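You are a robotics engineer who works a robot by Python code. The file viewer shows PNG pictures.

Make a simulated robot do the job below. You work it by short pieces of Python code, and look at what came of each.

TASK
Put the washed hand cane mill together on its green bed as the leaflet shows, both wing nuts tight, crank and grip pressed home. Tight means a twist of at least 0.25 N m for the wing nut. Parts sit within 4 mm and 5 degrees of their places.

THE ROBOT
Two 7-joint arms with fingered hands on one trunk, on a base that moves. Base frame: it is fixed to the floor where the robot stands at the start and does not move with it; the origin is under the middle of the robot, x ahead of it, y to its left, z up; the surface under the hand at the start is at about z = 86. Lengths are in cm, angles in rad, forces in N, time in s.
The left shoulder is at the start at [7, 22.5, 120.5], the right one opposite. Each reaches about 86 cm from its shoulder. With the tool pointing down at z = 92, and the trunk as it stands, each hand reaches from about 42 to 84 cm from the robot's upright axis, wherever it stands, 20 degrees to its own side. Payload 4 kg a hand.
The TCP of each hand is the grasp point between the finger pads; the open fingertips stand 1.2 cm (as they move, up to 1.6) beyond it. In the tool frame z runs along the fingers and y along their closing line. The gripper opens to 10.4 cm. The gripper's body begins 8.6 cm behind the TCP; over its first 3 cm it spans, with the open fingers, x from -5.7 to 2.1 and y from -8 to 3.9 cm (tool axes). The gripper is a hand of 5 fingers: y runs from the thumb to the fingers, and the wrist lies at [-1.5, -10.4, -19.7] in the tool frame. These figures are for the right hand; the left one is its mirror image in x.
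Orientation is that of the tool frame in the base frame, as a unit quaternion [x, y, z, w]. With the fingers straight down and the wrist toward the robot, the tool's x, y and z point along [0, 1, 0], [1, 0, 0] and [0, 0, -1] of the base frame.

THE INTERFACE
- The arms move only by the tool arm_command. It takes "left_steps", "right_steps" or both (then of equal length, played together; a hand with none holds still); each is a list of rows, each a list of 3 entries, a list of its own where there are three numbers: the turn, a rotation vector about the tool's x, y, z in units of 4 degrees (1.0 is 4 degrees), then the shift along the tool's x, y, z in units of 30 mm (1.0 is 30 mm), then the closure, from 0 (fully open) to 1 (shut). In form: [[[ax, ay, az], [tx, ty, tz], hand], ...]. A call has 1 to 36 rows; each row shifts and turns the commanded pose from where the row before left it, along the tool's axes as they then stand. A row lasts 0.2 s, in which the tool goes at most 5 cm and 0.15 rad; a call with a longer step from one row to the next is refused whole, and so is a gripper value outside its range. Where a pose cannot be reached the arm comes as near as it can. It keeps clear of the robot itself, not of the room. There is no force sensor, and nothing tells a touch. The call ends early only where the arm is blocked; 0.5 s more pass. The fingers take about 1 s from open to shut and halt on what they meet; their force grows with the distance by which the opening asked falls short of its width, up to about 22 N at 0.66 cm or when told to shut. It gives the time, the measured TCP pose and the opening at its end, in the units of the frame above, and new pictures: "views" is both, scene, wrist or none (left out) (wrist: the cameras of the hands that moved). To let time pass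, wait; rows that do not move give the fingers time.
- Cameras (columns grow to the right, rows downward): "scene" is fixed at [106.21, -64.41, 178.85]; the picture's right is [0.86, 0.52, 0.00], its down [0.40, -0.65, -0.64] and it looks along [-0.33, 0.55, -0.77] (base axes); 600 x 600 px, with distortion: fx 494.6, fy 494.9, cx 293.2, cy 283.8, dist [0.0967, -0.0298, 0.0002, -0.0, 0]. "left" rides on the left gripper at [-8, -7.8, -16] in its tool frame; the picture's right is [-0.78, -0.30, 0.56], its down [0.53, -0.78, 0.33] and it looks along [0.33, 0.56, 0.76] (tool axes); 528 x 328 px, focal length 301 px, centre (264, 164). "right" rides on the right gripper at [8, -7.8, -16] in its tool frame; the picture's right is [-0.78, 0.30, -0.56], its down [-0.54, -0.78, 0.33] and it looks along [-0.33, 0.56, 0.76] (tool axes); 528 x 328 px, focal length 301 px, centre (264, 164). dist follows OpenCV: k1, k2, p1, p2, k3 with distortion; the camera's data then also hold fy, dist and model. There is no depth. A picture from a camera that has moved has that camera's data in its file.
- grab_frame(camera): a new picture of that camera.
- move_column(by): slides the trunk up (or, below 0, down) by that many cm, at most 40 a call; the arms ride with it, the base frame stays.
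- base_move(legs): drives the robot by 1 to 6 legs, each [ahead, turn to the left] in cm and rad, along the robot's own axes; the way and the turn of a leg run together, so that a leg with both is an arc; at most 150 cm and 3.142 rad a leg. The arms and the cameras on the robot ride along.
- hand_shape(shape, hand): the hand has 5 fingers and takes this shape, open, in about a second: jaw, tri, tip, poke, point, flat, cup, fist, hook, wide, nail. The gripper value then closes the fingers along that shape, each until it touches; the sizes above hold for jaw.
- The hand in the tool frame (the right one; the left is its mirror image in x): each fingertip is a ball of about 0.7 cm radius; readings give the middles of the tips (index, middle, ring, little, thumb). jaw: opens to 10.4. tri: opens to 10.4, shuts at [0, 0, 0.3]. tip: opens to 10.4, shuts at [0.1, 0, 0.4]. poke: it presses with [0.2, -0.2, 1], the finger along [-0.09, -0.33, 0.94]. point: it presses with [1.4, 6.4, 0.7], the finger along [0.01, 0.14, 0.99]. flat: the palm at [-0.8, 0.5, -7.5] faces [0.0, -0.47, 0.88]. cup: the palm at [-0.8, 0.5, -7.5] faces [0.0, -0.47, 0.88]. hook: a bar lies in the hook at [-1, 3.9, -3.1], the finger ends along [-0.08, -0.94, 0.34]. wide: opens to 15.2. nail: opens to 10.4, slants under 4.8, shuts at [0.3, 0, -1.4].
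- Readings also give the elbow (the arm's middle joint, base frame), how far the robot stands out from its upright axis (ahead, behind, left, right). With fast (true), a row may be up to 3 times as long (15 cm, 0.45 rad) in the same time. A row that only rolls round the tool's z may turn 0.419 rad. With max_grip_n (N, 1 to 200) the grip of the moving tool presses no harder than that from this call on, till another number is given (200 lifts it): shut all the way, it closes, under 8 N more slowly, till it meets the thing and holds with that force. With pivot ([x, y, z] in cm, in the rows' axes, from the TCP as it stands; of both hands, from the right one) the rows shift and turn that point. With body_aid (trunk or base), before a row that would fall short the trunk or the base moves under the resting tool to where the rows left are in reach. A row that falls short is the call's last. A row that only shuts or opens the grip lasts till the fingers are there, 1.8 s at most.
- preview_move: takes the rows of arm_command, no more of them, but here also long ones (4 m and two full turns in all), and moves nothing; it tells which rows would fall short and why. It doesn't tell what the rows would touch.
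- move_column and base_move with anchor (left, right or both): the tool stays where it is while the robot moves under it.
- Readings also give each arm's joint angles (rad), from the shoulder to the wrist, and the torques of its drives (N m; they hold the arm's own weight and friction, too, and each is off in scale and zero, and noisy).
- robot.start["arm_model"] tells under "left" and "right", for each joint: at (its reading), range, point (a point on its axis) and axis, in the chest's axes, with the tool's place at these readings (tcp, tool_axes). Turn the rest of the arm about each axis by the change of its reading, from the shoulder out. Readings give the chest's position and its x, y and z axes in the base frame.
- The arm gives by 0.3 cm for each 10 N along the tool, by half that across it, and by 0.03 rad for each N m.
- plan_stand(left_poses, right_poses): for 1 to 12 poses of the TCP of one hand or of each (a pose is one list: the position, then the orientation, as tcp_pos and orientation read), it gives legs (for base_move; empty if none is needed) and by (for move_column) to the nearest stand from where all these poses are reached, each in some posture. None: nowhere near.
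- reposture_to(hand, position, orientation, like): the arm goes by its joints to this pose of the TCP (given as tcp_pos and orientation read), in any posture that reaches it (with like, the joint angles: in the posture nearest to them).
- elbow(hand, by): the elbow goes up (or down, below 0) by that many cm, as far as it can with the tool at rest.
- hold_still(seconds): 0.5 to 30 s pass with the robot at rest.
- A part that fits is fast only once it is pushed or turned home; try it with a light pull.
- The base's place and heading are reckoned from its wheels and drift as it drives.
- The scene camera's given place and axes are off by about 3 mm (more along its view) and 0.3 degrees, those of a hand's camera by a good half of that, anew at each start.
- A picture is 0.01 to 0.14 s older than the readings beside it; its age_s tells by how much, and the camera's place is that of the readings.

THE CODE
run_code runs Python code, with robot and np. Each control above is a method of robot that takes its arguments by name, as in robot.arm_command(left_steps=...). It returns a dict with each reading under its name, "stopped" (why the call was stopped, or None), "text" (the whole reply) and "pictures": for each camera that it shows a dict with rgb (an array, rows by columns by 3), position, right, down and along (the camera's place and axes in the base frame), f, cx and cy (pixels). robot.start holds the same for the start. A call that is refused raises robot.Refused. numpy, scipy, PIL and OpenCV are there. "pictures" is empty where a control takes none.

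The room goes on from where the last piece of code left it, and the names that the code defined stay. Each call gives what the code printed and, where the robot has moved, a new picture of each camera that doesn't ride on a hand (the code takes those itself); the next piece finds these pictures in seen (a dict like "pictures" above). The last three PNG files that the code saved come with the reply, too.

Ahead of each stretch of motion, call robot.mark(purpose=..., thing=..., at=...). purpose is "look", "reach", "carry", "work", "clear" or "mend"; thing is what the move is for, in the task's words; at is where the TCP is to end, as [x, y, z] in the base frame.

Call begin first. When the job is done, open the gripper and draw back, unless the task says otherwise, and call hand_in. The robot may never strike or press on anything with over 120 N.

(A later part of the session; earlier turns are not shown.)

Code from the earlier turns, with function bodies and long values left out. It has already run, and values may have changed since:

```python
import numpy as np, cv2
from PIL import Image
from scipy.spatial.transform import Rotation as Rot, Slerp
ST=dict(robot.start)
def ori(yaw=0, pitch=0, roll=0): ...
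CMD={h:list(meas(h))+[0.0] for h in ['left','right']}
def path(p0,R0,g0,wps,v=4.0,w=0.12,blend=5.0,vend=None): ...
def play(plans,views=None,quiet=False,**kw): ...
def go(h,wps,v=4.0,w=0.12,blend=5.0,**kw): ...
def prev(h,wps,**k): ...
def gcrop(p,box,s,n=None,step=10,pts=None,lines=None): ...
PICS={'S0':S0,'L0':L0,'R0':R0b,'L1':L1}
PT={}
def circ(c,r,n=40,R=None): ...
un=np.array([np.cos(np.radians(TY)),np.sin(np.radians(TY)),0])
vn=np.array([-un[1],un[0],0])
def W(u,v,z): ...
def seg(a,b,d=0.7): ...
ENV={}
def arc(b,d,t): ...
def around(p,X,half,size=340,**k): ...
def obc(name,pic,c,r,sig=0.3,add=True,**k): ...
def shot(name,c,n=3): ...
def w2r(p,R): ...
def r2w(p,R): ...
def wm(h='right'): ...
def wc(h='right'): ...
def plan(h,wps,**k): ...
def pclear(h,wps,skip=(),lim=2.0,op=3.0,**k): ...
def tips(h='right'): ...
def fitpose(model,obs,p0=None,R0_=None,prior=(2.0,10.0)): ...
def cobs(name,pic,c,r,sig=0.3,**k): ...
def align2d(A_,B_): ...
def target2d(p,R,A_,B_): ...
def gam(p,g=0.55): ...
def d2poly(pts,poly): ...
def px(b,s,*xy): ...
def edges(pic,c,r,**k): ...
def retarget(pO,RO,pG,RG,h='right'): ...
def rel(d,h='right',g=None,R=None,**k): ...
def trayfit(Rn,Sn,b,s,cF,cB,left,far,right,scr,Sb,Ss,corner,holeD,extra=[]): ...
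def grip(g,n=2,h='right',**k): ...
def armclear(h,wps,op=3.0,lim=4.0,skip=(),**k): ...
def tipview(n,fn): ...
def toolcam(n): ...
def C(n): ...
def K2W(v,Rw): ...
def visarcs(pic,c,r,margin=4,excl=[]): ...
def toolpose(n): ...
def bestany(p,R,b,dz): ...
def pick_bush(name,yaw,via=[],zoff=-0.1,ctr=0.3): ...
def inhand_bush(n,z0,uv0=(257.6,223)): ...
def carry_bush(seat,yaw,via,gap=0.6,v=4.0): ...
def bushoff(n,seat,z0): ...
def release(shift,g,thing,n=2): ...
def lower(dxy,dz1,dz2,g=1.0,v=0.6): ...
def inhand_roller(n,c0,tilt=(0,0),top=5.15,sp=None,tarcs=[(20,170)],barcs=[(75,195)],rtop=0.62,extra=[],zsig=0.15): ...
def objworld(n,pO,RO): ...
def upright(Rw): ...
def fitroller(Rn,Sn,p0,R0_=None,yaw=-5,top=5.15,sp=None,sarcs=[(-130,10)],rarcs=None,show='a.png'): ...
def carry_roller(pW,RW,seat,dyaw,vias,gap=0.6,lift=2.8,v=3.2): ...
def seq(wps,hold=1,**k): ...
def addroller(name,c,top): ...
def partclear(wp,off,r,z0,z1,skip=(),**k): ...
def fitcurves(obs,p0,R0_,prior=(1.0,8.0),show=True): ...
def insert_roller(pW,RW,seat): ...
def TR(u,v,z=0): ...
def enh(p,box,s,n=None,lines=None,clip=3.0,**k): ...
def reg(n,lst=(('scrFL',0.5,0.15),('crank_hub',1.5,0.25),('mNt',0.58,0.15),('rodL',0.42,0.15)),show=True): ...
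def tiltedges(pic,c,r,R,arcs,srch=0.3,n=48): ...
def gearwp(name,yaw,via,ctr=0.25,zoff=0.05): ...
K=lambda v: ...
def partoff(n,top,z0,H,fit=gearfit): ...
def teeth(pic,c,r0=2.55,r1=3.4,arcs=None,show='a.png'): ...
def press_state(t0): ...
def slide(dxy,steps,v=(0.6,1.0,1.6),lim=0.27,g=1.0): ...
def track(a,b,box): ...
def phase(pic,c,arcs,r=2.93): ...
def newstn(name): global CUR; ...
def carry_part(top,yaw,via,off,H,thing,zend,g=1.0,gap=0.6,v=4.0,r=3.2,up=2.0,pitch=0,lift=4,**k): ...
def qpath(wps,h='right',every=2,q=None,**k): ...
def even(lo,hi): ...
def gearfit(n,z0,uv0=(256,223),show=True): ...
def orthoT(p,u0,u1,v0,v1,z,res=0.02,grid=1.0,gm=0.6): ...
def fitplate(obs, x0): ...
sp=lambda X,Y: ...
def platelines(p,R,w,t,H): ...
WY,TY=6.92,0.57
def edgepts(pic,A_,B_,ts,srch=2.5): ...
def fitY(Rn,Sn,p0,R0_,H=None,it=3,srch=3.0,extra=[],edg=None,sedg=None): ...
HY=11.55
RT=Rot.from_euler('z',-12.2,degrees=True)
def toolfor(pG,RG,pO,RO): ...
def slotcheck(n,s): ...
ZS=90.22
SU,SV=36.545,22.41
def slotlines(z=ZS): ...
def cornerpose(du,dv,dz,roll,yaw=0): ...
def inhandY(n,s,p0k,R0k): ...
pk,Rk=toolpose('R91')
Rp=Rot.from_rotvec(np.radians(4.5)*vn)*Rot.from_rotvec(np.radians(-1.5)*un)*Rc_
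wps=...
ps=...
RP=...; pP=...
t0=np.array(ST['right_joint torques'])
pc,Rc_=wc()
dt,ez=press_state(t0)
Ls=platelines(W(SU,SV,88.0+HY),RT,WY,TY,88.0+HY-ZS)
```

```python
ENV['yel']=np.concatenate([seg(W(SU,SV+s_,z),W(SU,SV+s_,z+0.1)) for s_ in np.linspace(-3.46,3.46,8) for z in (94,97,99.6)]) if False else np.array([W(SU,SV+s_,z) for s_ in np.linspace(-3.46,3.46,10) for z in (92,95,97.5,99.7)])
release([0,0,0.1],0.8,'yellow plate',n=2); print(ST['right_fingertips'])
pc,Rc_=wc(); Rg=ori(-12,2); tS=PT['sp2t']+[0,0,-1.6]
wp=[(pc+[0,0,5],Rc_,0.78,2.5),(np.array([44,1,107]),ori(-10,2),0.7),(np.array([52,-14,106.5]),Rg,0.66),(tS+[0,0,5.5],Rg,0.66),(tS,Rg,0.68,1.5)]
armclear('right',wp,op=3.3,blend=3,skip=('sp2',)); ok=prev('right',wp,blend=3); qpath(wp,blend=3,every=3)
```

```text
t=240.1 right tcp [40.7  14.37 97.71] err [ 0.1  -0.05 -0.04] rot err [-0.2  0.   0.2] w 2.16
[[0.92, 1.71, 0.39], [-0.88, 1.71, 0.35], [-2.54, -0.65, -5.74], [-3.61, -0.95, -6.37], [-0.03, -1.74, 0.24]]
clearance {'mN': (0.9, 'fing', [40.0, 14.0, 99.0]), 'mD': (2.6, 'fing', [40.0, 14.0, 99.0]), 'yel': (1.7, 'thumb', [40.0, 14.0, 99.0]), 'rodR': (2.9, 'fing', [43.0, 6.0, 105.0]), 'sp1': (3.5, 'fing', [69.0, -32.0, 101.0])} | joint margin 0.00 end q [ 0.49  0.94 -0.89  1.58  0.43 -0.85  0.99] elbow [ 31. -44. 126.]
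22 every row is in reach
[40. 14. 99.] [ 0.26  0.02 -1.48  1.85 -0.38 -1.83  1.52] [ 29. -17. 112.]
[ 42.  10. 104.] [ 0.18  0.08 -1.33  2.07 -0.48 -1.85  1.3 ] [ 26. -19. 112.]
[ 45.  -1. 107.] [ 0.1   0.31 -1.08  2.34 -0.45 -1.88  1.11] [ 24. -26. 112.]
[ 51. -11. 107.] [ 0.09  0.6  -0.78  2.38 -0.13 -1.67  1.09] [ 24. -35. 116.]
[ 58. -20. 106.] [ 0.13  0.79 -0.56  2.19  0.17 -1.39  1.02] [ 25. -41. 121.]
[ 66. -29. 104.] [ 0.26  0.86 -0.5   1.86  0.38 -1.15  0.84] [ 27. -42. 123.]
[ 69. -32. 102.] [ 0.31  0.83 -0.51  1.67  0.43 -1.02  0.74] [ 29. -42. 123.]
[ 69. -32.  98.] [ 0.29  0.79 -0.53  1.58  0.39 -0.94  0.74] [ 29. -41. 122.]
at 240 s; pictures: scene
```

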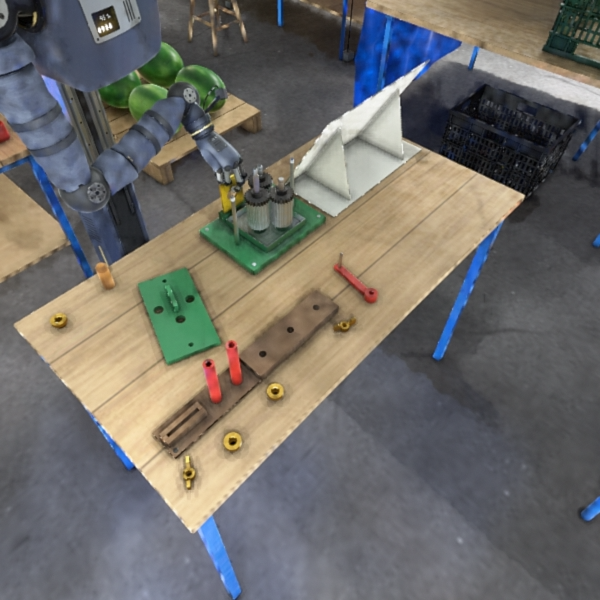

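```python
robot.mark(purpose='reach',thing='spacer',at=[float(x) for x in tS])
go('right',wp,blend=3,max_grip_n=200); print(ST['right_fingertips'],ST['right_joint angles'],ST['right_elbow'])
shot('R94','right'); shot('S94','scene')
reg('R94',lst=(('bush4',1.65,0.35),('bush5',1.65,0.35),('sp1t',1.05,0.3)),show=False)
c1,r1=obc('sp2t','R94',PT['sp2t'],1.05,srch=0.2,add=False); pk,Rk=toolpose('R94'); print(Rk.inv().apply(c1-[0,0,1.95]-pk).round(2))
Ls=platelines(W(SU,SV,88.0+HY),RT,WY,TY,88.0+HY-ZS)
Image.fromarray(gcrop(gam(C('R94'),0.7),(0,0,400,328),2.6,step=20)).save('a.png')
Image.fromarray(around(gam(C('S94'),0.7),np.array([46,14,96]),14,size=900,lines=Ls)).save('b.png')
```

```text
t=245.1 right tcp [ 69.4  -31.68  98.31] err [ 0.29  0.01 -0.05] rot err [ 0.3 -0.1  0.4] w 3.52
[[0.91, 2.45, 0.4], [-0.9, 2.37, 0.4], [-2.52, -0.73, -5.46], [-3.64, -0.81, -6.2], [0.02, -2.47, 0.23]] [0.49, 0.93, -0.878, 1.569, 0.436, -0.846, 0.967] [31.06, -43.89, 126.25]
bush4 R94 [ 77.22 -37.66  88.04] r 1.61 rms 0.029
bush5 R94 [ 78.6  -25.11  88.03] r 1.66 rms 0.007
sp1t R94 [ 70.11 -26.61  99.95] r 1.05 rms 0.004
  big L0 gear3_old [-1.9 -0.1]
  big R45 mFt [-0.7 -1. ]
  big R55 mDt [ 0.8 -0.7]
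cost 105.7 n 467 {'scene': [-0.0, 0.04, 0.81, 0.17, -0.12, 0.16], 'left': [0.02, -0.02, -0.08, 0.14, -0.13, 0.02], 'right': [-0.05, -0.25, -0.13, -0.02, -0.16, -0.22]} {'B': [-0.19, -0.14, -0.04], 'M': [-0.22, -0.07, 0.01], 'B2': [-0.21, 0.04, -0.14], 'C': [-0.11, -0.1, -0.13], 'M2': [-0.19, -0.08, -0.15]}
sp2t R94 [ 68.83 -31.95  99.96] r 1.05 rms 0.005
[-0.3  -0.13 -0.42]
at 245 s; pictures: scene, a.png, b.png
```

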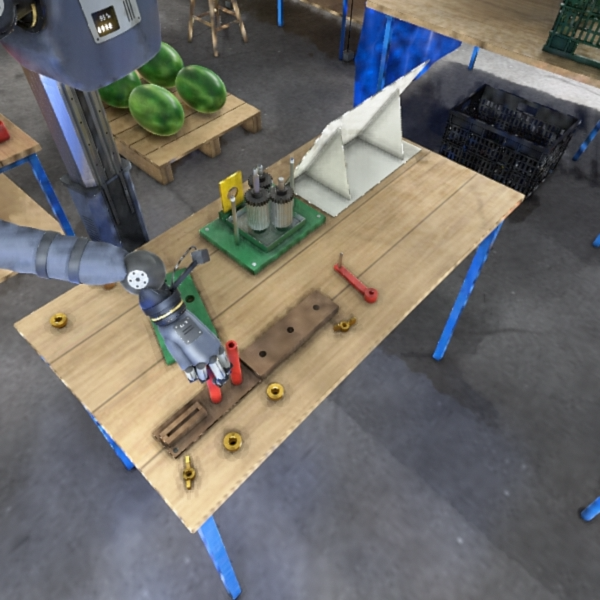

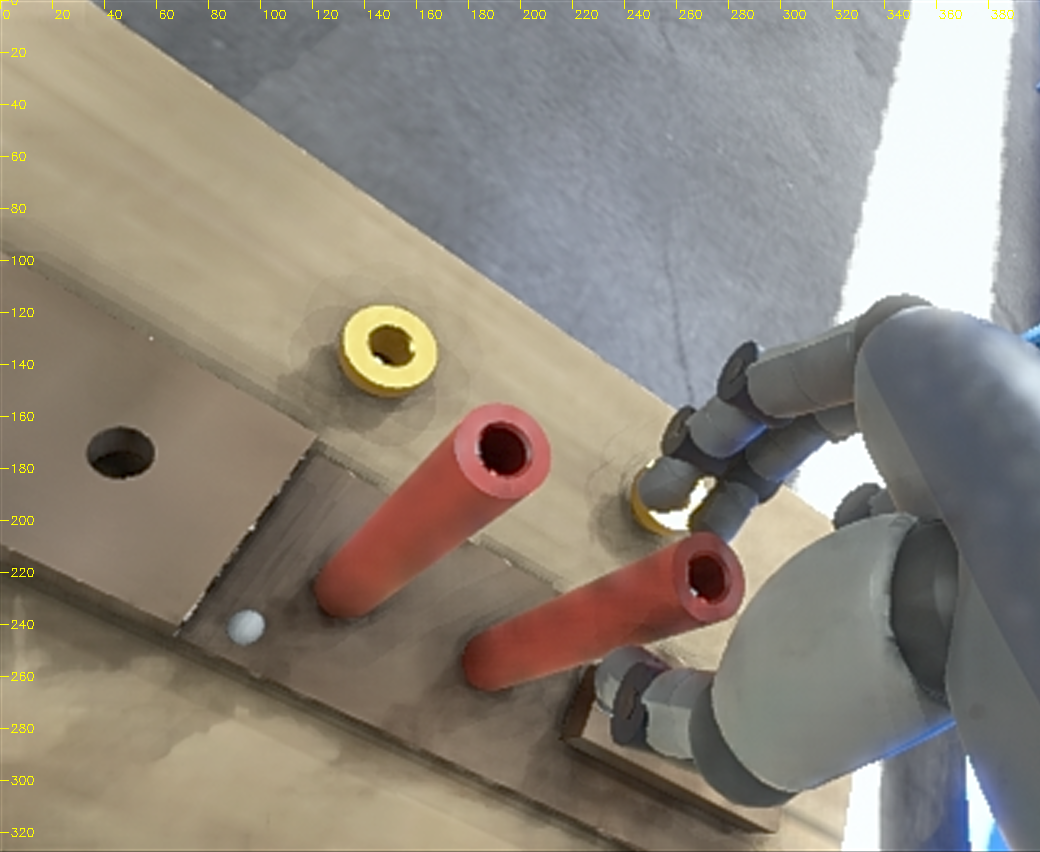

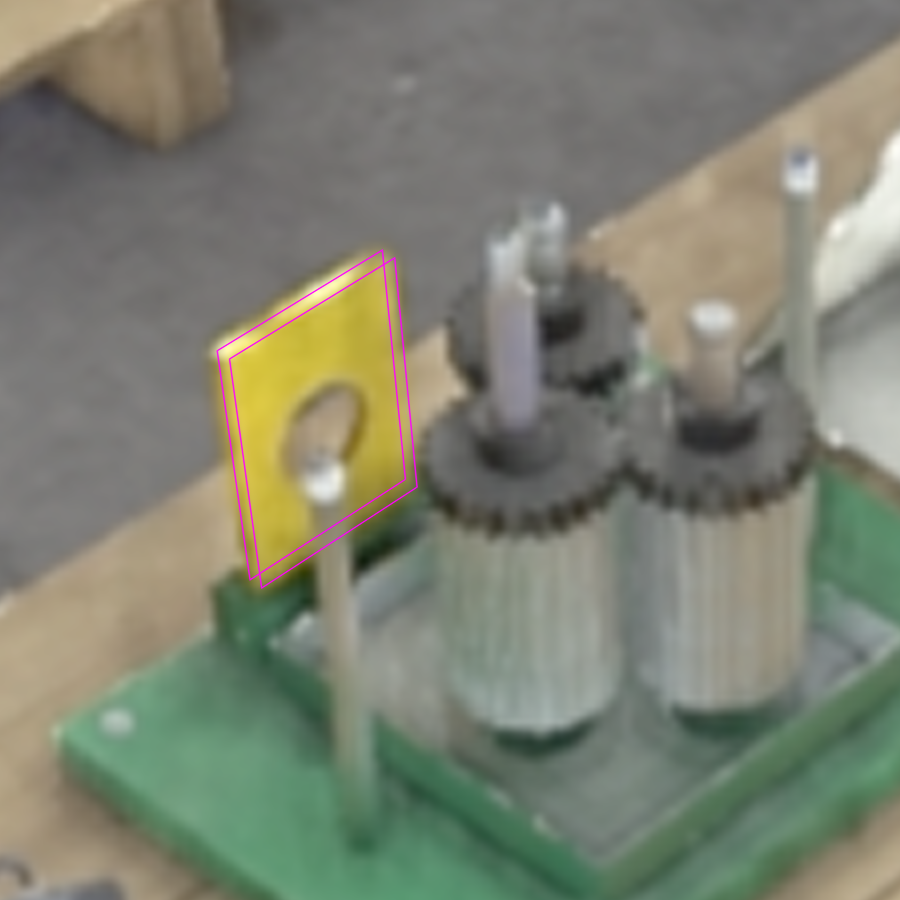

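```python
import inspect
import dis
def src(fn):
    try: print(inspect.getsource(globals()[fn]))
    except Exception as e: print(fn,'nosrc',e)
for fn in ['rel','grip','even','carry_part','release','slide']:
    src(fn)
p=shot('R95','right')
print(type(p), p.keys() if hasattr(p,'keys') else None)
print({k:v for k,v in ST.items() if k.startswith('right') })
```

```text
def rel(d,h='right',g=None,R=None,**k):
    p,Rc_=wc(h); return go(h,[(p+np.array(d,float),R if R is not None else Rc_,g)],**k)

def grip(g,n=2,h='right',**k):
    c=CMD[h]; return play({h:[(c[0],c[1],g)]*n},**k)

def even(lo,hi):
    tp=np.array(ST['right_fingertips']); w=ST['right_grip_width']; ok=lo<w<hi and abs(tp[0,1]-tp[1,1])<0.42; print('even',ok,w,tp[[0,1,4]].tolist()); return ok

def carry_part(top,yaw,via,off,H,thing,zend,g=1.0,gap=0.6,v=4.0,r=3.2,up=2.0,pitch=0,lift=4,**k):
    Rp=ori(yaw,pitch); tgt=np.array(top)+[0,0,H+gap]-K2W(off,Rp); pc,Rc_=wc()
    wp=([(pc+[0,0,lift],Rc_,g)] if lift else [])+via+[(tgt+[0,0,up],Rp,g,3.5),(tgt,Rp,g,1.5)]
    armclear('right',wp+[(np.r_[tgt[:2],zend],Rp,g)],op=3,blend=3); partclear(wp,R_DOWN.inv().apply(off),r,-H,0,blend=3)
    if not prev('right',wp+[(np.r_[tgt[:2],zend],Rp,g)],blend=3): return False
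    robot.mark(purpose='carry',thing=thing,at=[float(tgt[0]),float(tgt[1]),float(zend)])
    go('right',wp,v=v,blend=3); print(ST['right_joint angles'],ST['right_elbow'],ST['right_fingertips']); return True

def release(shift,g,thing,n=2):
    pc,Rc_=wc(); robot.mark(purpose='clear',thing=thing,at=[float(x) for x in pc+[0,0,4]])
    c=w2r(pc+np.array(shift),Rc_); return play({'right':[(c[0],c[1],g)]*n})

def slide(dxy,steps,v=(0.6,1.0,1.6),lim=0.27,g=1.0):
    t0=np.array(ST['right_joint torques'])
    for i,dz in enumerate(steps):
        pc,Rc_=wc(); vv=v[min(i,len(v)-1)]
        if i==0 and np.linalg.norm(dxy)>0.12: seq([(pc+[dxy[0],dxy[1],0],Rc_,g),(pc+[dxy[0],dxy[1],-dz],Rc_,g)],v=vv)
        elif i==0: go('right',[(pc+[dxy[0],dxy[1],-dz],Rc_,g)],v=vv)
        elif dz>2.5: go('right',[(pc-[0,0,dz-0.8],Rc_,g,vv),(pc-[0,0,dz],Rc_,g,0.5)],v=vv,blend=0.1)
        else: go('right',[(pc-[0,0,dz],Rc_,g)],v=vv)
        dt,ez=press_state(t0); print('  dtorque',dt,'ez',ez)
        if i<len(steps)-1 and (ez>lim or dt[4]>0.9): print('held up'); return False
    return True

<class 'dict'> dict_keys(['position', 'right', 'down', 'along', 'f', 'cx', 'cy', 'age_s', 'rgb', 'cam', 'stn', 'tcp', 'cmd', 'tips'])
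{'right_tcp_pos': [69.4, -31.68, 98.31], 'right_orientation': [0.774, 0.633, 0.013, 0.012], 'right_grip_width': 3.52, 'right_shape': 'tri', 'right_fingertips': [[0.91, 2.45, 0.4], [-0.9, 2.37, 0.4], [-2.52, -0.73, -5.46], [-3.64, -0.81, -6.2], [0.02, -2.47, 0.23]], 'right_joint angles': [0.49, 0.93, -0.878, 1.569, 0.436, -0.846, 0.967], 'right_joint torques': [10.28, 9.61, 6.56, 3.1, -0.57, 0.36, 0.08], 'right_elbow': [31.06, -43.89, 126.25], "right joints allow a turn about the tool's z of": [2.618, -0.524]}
at 245 s; pictures: none, as the robot has not moved
```

```python
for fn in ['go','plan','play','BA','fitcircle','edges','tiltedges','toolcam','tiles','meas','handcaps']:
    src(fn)
shot('S95','scene')
Image.fromarray(cv2.resize(gam(C('R95'),0.7)['rgb'],None,fx=2,fy=2,interpolation=cv2.INTER_CUBIC)).save('a.png')
Image.fromarray(cv2.resize(C('S95')['rgb'],None,fx=1.8,fy=1.8,interpolation=cv2.INTER_CUBIC)).save('b.png')
print([k for k in PICS.keys()][-60:])
```

```text
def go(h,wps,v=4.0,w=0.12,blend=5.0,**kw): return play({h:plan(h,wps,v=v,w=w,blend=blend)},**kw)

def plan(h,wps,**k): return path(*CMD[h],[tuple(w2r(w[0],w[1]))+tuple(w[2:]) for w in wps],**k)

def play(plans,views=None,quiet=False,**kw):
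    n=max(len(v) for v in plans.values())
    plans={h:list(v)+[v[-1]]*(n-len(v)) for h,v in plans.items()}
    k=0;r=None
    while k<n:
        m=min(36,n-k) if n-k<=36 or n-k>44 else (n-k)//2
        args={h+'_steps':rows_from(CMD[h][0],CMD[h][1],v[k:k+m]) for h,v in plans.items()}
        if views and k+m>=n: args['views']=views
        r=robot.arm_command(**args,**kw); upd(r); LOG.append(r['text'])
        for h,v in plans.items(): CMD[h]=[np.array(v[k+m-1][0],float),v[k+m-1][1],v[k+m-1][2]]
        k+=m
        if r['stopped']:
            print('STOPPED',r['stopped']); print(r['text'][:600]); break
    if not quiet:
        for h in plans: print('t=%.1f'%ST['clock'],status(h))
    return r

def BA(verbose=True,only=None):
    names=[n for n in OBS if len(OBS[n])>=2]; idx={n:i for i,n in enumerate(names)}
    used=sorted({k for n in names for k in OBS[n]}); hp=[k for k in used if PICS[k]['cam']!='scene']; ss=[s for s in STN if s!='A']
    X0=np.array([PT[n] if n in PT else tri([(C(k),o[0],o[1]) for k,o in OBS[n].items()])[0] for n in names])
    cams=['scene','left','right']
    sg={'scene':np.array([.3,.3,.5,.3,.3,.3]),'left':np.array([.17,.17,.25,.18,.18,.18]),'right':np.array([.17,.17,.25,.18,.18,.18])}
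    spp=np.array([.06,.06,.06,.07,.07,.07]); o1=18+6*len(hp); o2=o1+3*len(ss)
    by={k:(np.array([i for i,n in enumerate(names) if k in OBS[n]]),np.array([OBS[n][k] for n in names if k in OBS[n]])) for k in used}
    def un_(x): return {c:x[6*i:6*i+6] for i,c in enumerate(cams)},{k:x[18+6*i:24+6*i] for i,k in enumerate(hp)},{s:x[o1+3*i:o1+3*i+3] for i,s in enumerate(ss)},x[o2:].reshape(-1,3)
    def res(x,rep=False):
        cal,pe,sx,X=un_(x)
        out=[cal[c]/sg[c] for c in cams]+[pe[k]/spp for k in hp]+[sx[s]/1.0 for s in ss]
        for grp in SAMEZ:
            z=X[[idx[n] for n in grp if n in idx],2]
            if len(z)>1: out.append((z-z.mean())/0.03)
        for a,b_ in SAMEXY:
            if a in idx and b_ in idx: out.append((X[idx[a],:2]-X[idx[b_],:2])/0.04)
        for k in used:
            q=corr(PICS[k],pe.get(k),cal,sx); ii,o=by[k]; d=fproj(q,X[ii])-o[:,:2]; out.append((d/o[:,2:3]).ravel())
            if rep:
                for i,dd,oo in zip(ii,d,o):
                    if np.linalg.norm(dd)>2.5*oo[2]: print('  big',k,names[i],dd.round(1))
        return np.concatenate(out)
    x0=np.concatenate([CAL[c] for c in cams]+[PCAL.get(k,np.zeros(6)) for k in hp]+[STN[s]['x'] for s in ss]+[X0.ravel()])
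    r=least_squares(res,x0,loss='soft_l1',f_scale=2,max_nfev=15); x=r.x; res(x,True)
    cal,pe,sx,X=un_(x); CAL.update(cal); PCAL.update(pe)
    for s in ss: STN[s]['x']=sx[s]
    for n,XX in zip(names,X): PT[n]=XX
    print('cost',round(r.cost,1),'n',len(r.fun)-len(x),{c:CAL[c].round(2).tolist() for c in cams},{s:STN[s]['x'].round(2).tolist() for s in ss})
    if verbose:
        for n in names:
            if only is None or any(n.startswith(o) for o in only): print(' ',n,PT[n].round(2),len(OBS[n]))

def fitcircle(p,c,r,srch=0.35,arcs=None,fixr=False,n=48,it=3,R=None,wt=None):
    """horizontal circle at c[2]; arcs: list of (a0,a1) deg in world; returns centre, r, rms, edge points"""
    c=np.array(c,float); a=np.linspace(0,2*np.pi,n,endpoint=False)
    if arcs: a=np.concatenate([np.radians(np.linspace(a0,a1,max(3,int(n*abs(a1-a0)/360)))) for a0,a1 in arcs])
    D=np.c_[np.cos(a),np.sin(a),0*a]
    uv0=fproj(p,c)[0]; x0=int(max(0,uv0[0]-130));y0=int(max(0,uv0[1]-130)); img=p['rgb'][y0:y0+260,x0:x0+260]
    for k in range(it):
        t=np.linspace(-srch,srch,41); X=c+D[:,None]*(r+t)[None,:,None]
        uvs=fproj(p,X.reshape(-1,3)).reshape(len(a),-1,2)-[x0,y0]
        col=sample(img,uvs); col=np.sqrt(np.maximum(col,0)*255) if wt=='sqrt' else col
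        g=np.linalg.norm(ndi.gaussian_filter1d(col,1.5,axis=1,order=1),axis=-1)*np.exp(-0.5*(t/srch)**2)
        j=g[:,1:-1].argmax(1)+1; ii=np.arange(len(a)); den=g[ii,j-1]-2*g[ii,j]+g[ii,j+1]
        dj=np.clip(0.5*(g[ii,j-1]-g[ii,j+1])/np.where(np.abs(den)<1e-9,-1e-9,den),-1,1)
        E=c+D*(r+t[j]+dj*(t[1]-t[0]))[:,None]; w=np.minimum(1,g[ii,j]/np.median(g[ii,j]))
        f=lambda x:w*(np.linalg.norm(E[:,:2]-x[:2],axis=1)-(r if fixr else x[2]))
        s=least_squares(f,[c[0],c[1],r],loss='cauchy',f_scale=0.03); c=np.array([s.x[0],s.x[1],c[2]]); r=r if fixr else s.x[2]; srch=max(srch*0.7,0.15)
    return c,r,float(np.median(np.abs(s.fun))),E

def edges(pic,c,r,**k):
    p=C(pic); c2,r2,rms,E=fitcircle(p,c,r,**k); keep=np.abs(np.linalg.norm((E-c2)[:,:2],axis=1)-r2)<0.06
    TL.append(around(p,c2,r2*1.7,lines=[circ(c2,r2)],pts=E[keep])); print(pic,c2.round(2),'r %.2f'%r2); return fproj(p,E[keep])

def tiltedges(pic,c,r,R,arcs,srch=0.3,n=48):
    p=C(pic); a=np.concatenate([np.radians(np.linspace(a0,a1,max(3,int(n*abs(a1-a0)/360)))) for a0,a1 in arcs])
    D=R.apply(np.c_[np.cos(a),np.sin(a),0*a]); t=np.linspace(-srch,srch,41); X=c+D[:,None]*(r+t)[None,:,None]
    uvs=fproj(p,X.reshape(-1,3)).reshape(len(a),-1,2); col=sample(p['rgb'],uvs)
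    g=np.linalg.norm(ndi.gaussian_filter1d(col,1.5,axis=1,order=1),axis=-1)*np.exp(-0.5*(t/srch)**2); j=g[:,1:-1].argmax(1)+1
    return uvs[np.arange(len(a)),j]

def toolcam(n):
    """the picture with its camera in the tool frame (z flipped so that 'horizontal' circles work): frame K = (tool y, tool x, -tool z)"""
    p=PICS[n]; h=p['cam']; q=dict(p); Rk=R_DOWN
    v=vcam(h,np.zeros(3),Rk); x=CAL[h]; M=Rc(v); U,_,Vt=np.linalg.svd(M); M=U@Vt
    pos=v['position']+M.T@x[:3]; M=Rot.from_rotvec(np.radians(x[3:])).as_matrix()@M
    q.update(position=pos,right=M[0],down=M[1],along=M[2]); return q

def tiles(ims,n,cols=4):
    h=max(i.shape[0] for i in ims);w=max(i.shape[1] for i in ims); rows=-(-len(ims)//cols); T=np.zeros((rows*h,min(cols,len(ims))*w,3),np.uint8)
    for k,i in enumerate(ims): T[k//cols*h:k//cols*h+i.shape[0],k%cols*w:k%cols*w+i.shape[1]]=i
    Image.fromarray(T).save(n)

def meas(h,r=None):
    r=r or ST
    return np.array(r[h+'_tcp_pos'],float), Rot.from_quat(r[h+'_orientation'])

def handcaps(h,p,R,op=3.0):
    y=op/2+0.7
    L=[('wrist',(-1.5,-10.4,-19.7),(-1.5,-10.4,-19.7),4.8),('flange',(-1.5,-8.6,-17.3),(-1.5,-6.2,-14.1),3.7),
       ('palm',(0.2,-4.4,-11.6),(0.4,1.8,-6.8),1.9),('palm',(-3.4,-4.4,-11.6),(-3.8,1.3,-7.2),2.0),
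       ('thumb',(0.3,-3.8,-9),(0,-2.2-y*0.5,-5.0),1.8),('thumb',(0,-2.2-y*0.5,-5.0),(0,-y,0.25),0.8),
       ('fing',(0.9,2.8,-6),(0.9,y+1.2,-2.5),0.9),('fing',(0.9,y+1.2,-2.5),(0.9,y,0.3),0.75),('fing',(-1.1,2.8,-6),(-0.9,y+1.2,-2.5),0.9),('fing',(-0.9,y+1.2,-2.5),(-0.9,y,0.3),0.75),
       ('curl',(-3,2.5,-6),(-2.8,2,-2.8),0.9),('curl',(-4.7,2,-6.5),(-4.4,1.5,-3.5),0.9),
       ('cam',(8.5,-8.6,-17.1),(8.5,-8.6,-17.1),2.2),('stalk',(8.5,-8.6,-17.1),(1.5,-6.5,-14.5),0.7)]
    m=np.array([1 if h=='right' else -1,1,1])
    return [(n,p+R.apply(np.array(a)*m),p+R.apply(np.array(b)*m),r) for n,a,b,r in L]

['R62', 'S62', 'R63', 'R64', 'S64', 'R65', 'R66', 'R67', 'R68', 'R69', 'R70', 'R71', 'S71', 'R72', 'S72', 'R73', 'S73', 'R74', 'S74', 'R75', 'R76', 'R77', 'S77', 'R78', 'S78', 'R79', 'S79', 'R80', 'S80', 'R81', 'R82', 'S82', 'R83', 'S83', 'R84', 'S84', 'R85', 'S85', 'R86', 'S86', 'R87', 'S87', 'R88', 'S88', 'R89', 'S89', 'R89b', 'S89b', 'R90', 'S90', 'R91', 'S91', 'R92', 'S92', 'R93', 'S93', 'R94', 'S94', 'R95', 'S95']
at 245 s; pictures: a.png, b.png
```

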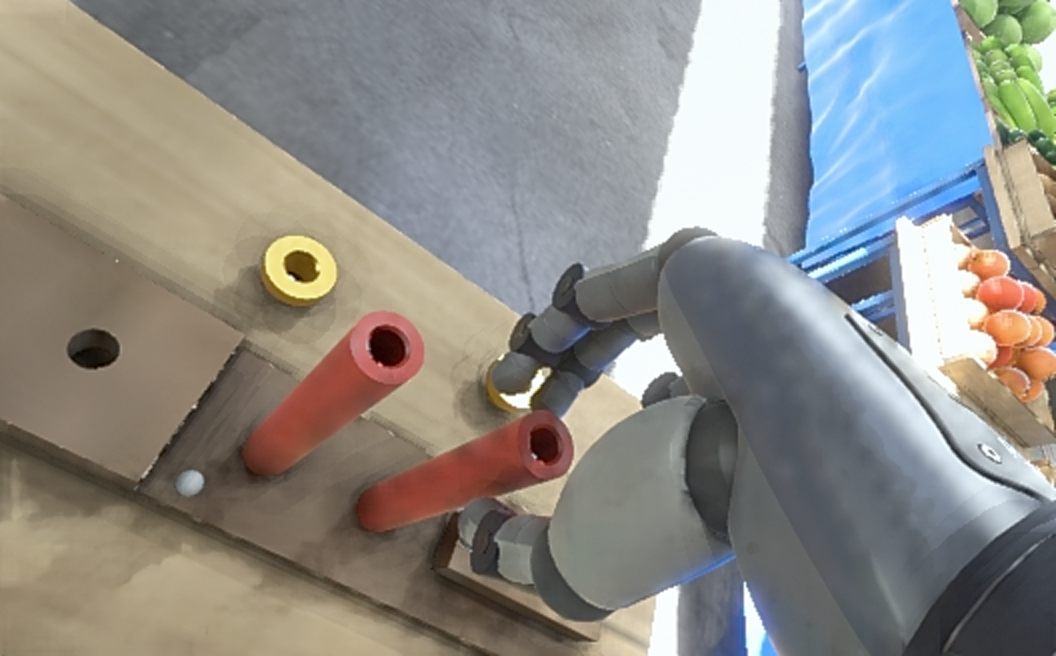

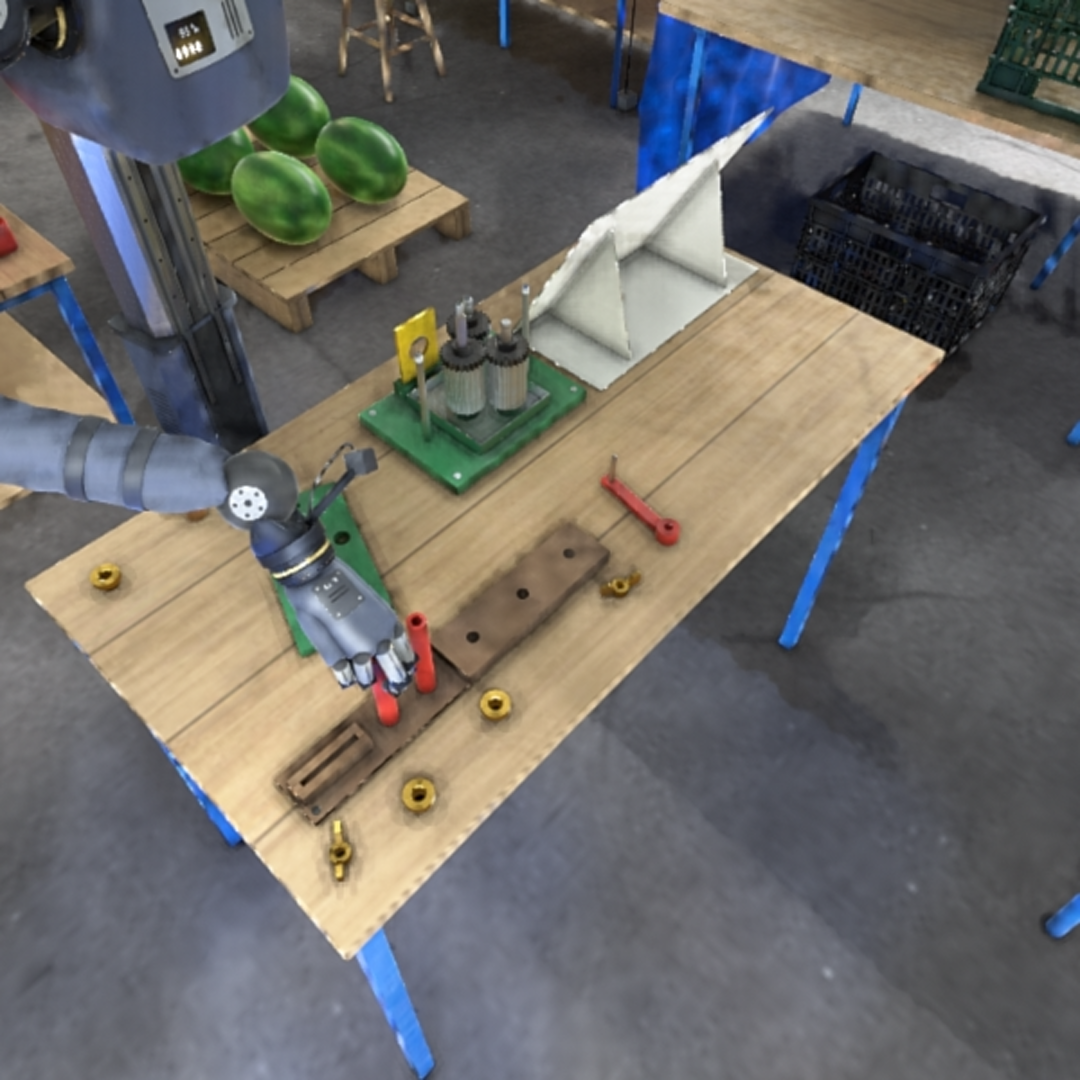

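```python
pc,Rc_=wc()
robot.mark(purpose='reach',thing='spacer',at=[float(x) for x in pc])
tg=pc+Rc_.apply([-0.1,-0.2,0])
c=w2r(tg,Rc_)
play({'right':[(c[0],c[1],0.76),(c[0],c[1],0.84),(c[0],c[1],0.895),(c[0],c[1],0.895)]},max_grip_n=200)
even(1.0,2.2)
print(ST['right_joint torques'])
p=shot('R96','right')
gcrop(gam(C('R96'),0.7),(160,150,340,310),5,'a.png')
```

```text
t=247.2 right tcp [ 69.32 -31.63  98.4 ] err [0.43 0.11 0.05] rot err [ 0.3 -0.1  0.3] w 1.75
even True 1.75 [[0.86, 1.39, 0.27], [-1.02, 1.38, 0.24], [0.06, -1.43, 0.19]]
[11.16, 9.0, 6.93, 2.9, -0.55, 0.54, 0.04]
at 247 s; pictures: scene, a.png
```

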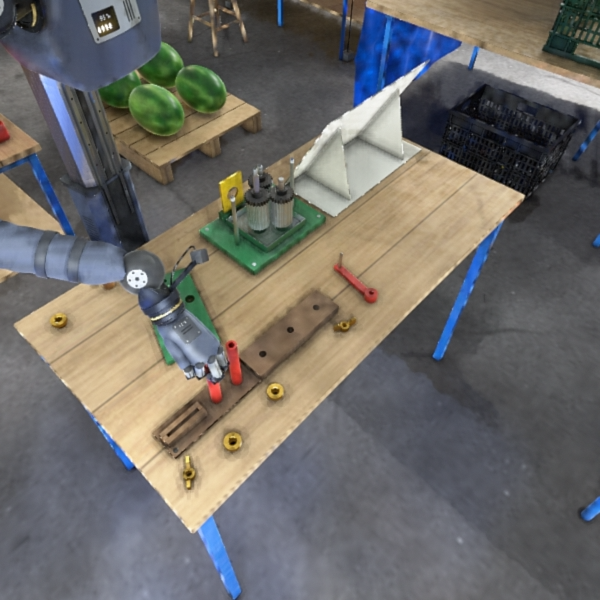

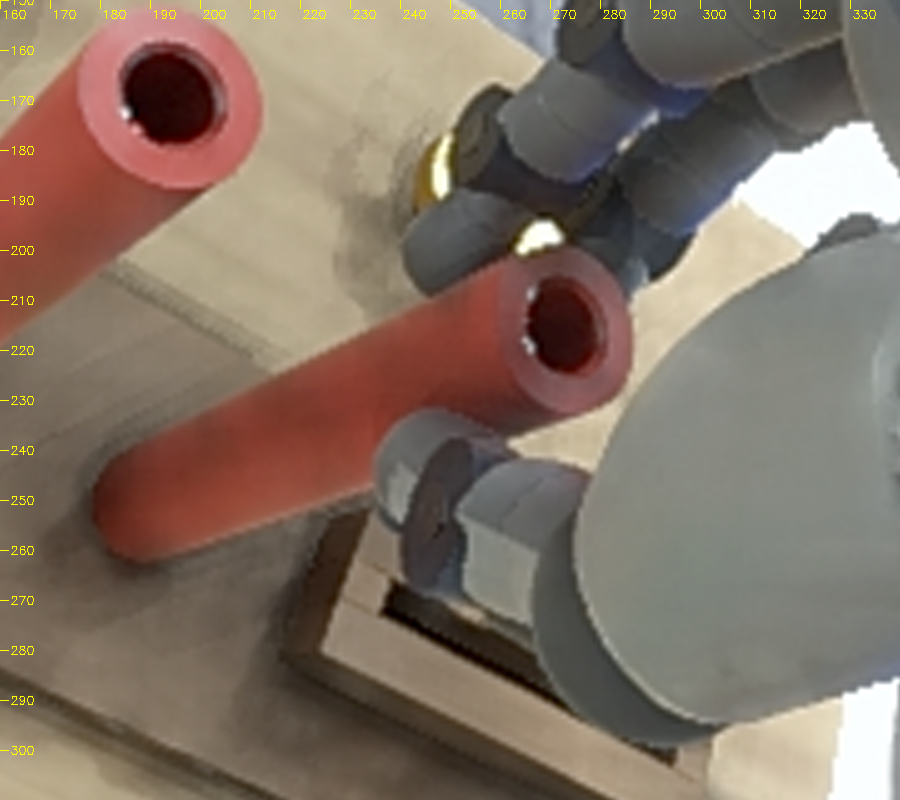

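```python
GS=0.895
ENV.pop('sp2',None)
pc,Rc_=wc()
top=PT['rodL'].copy(); Rp=ori(-12,2)
hov=np.array([top[0]-0.3,top[1]+0.05,116.2])
wp=[(pc+[0,0,3],Rc_,GS,1.5),(pc+[0,0,15],Rc_,GS,3.0),([64,0,118.5],Rp,GS,4.0),(hov+[0.5,-1.5,1.5],Rp,GS,3.0),(hov,Rp,GS,1.2)]
armclear('right',wp+[(np.r_[hov[:2],99.5],Rp,GS)],op=3,blend=3,skip=('rodL',))
partclear(wp,np.array([0,0,0]),1.1,-11.7,1.6,blend=3)
prev('right',wp+[(np.r_[hov[:2],99.5],Rp,GS)],blend=3)
qpath(wp+[(np.r_[hov[:2],99.5],Rp,GS)],every=5,blend=3)
```

```text
clearance {'sp1': (3.4, 'fing', [69.0, -32.0, 99.0]), 'leaf': (3.5, 'palm', [52.0, 24.0, 100.0]), 'mF': (2.6, 'curl', [52.0, 24.0, 99.0]), 'mN': (3.6, 'curl', [52.0, 24.0, 99.0])} | joint margin -0.11 end q [ 0.69 -0.32 -1.58  1.25  0.03 -1.7   1.74] elbow [ 40.  -6. 121.]
part clearance {'sp1': (3.4, [69.0, -32.0, 112.0])}
32 right hand would fall short: row 27, 28, 29, 30, 31, 32 (row 27: the arm would meet the robot's body; short by 1.2 cm and 0.0 rad; the last pose is in reach with the trunk moved by -15.0 cm; with body_aid the robot looks for a place from which the rows are in reach)
right fingertips at the last pose, as now bent (base frame): [[53.8, 25.0, 99.3], [53.3, 23.2, 99.3], [50.8, 22.2, 105.8], [50.6, 21.1, 106.4], [50.9, 24.8, 99.3]]
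[ 69. -32. 101.] [ 0.52  0.98 -0.89  1.65  0.47 -0.9   0.99] [ 31. -45. 128.]
[ 68. -30. 114.] [ 0.68  1.08 -0.82  1.9   0.65 -1.2   0.96] [ 32. -46. 132.]
[ 66. -11. 117.] [ 0.84  0.63 -0.98  2.06  0.42 -1.72  1.21] [ 41. -36. 127.]
[ 61.   6. 118.] [ 1.1   0.22 -1.32  1.94  0.47 -1.83  1.58] [ 49. -23. 130.]
[ 54.  19. 118.] [ 1.38 -0.19 -1.64  1.7   0.77 -1.88  2.01] [ 52. -10. 138.]
[ 52.  24. 113.] [ 1.23 -0.21 -1.71  1.5   0.65 -1.86  2.01] [ 49.  -5. 134.]
[52. 24. 99.] [ 0.87 -0.22 -1.77  1.25  0.28 -1.67  1.91] [ 43.  -5. 124.]
at 247 s; pictures: scene
```

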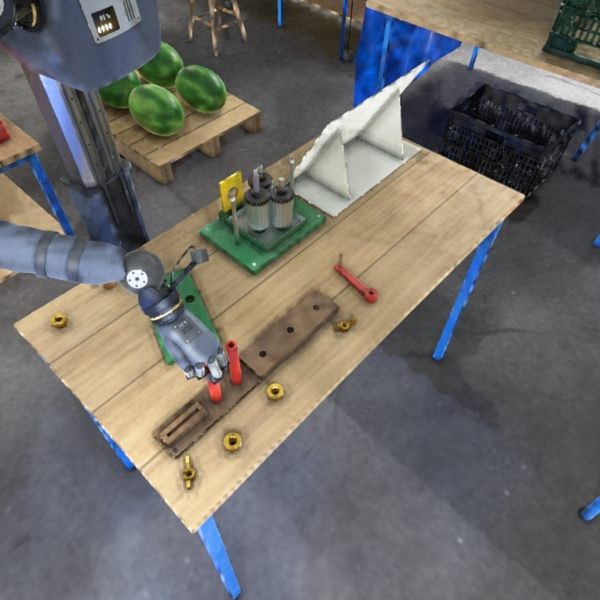

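```python
for yaw in (15,30,45,60):
    Rp=ori(yaw,2); print('yaw',yaw)
    hov=np.r_[top[:2]+Rp.apply([0,0.1,0])[:2],116.2]
    wp=[(pc+[0,0,3],Rc_,GS,1.5),(pc+[0,0,15],Rc_,GS,3.0),([64,0,118.5],ori((yaw-12)/2+5,2),GS,4.0),(hov+[0.5,-1.5,1.5],Rp,GS,3.0),(hov,Rp,GS,1.2)]
    armclear('right',wp+[(np.r_[hov[:2],99.5],Rp,GS)],op=3,blend=3,skip=('rodL',))
    prev('right',wp+[(np.r_[hov[:2],99.5],Rp,GS)],blend=3)
```

```text
yaw 15
clearance {'sp1': (3.4, 'fing', [69.0, -32.0, 99.0]), 'leaf': (2.5, 'fing', [52.0, 24.0, 105.0]), 'mN': (3.0, 'thumb', [52.0, 24.0, 99.0]), 'mF': (3.0, 'curl', [52.0, 24.0, 100.0])} | joint margin 0.17 end q [ 0.73 -0.16 -1.59  1.44  0.07 -1.43  1.38] elbow [ 42. -11. 120.]
32 every row is in reach
yaw 30
clearance {'sp1': (3.4, 'fing', [69.0, -32.0, 99.0]), 'leaf': (1.9, 'fing', [52.0, 24.0, 105.0]), 'mN': (2.6, 'thumb', [52.0, 24.0, 99.0]), 'mF': (3.4, 'curl', [52.0, 24.0, 99.0])} | joint margin 0.27 end q [ 0.74 -0.08 -1.56  1.5   0.13 -1.26  1.14] elbow [ 42. -13. 120.]
32 every row is in reach
yaw 45
clearance {'sp1': (3.4, 'fing', [69.0, -32.0, 99.0]), 'leaf': (1.5, 'fing', [52.0, 24.0, 102.0]), 'mN': (2.4, 'thumb', [52.0, 24.0, 99.0]), 'mF': (3.7, 'thumb', [52.0, 24.0, 99.0])} | joint margin 0.34 end q [ 0.74 -0.02 -1.52  1.52  0.25 -1.09  0.84] elbow [ 42. -15. 120.]
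32 every row is in reach
yaw 60
clearance {'sp1': (3.4, 'fing', [69.0, -32.0, 99.0]), 'leaf': (1.4, 'fing', [52.0, 24.0, 102.0]), 'mN': (2.4, 'thumb', [52.0, 24.0, 99.0]), 'mF': (3.2, 'thumb', [52.0, 24.0, 99.0])} | joint margin 0.39 end q [ 0.75  0.01 -1.48  1.5   0.45 -0.95  0.49] elbow [ 43. -16. 120.]
32 every row is in reach
at 247 s; pictures: scene
```

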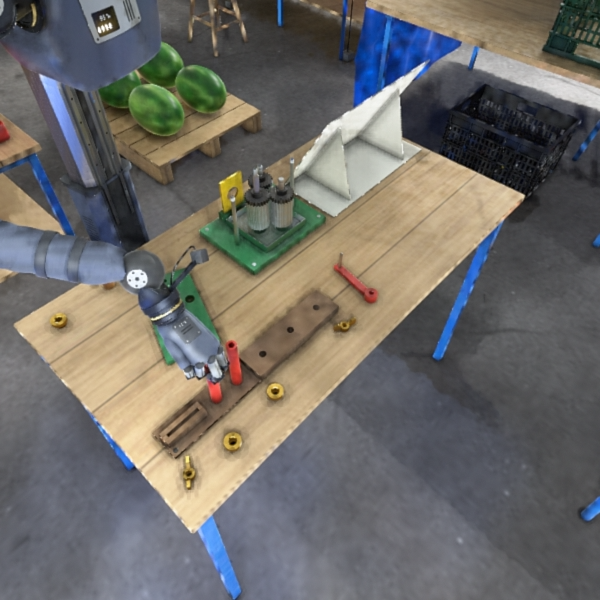

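```python
yaw=18; Rp=ori(yaw,2)
hov=np.r_[top[:2]+Rp.apply([0,0.1,0])[:2],116.0]
robot.mark(purpose='carry',thing='spacer',at=[float(hov[0]),float(hov[1]),99.5])
wp=[(pc+[0,0,3],Rc_,GS,1.2),(pc+[0,0,15],Rc_,GS,3.0),([64,0,118.5],ori(8,2),GS,4.0),(hov+[0.5,-1.5,1.5],Rp,GS,3.0),(hov,Rp,GS,1.2)]
go('right',wp,blend=3)
even(1.0,2.2); print(ST['right_joint angles'],ST['right_elbow'],ST['chest position'])
shot('R97','right'); shot('S97','scene')
Image.fromarray(cv2.resize(gam(C('R97'),0.7)['rgb'],None,fx=2,fy=2,interpolation=cv2.INTER_CUBIC)).save('a.png')
gcrop(C('S97'),(210,90,370,270),5,'b.png')
```

```text
t=253.5 right tcp [ 52.59  24.4  115.98] err [-0.   -0.12 -0.02] rot err [ 0.  -0.1  0.1] w 1.56
even True 1.56 [[0.9, 1.31, 0.39], [-0.91, 1.22, 0.35], [0.01, -1.47, 0.16]]
[1.117, -0.175, -1.522, 1.731, 0.454, -1.695, 1.421] [49.27, -10.38, 130.07] [13.28, 4.5, 144.34]
at 254 s; pictures: scene, a.png, b.png
```

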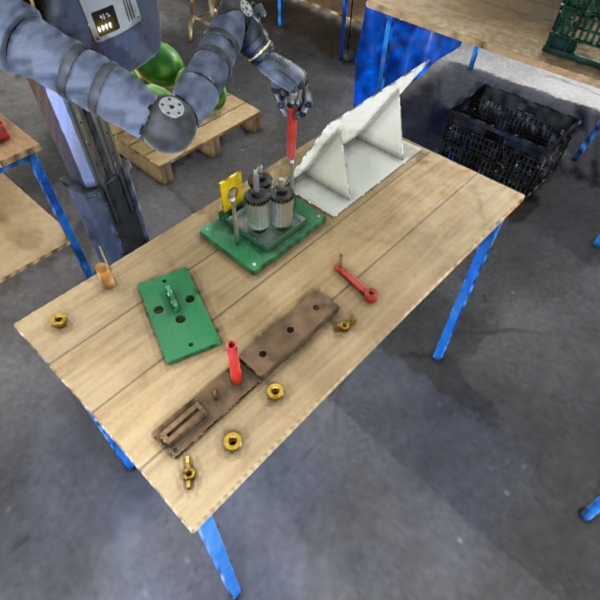

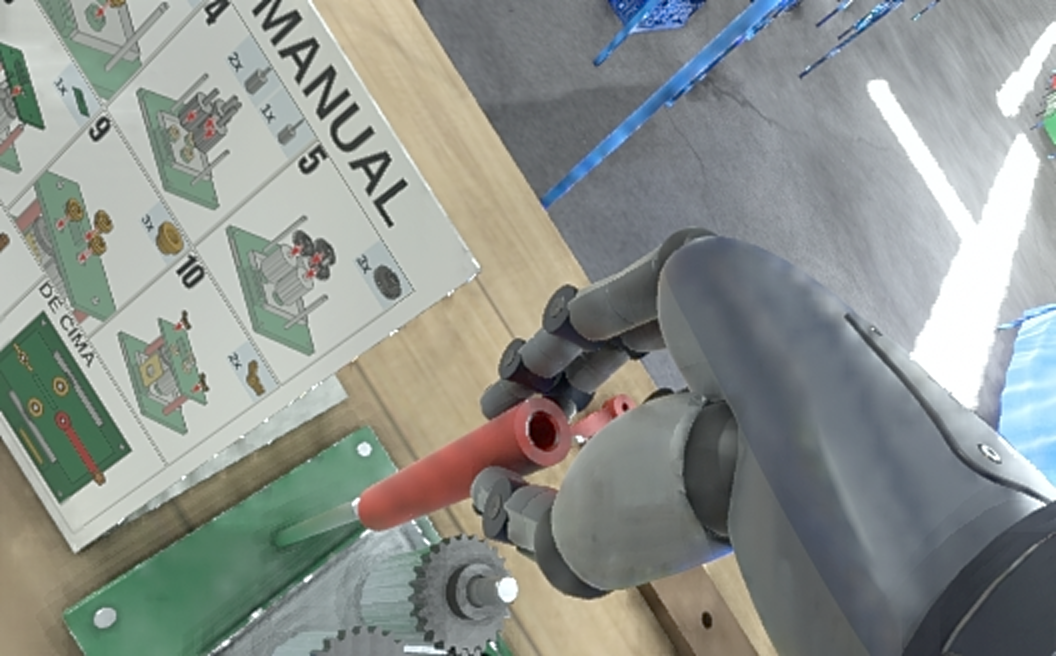

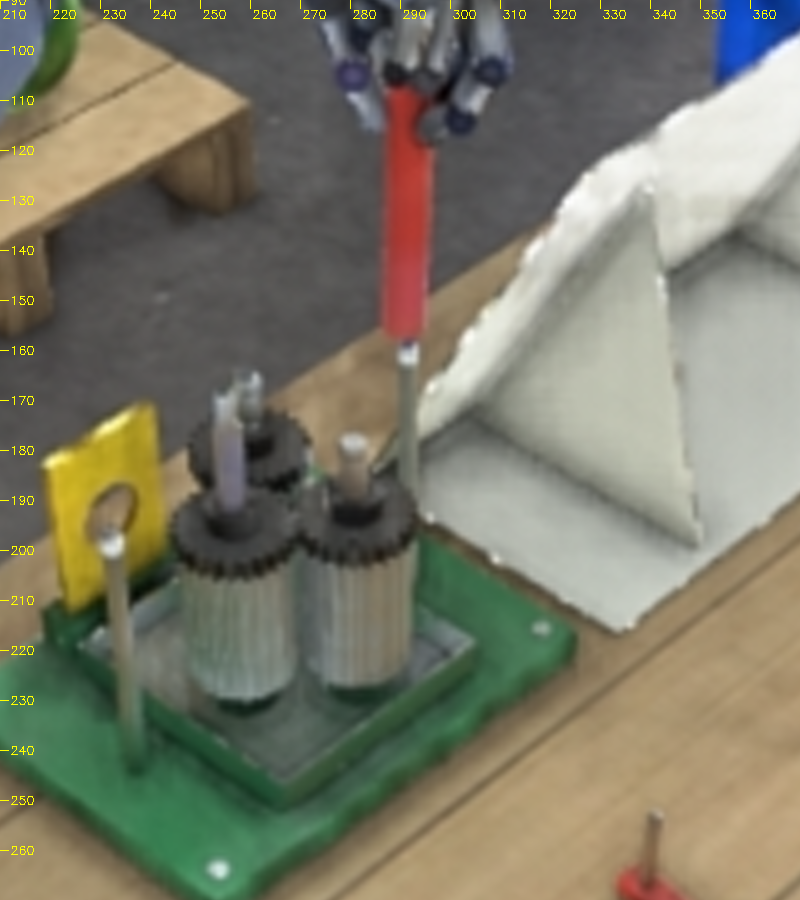

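```python
reg('R97',lst=(('scrFL',0.5,0.2),('scrNL',0.5,0.2),('mFt',0.58,0.2)))
pk,Rk=toolpose('R97'); print(pk.round(2),np.degrees((Rk*Rot.from_euler('z',-18,degrees=True)).as_rotvec()).round(2))
gcrop(gam(C('R97'),0.7),(130,190,300,290),6,'a.png',lines=[circ(PT['rodL'],0.45),circ(PT['rodLb'],0.45)])
gcrop(C('S97'),(275,100,310,195),10,'b.png',lines=[circ(PT['rodL'],0.45)])
```

```text
scrFL R97 [60.65 24.55 88.07] r 0.51 rms 0.007
scrNL R97 [43.3  28.28 88.07] r 0.51 rms 0.006
mFt R97 [ 54.37  15.9  103.5 ] r 0.59 rms 0.011
  big L0 gear3_old [-1.9 -0.1]
  big R45 mFt [-0.7 -1. ]
  big R55 mDt [ 0.8 -0.7]
cost 107.6 n 473 {'scene': [-0.01, 0.03, 0.8, 0.18, -0.13, 0.16], 'left': [0.03, -0.02, -0.09, 0.14, -0.13, 0.02], 'right': [-0.04, -0.25, -0.13, -0.03, -0.15, -0.23]} {'B': [-0.18, -0.12, -0.05], 'M': [-0.21, -0.07, 0.01], 'B2': [-0.2, 0.03, -0.13], 'C': [-0.11, -0.1, -0.13], 'M2': [-0.19, -0.07, -0.15]}
[ 52.42  24.31 116.05] [ 0.63 -2.03  0.17]
at 254 s; pictures: r.png, a.png, b.png
```

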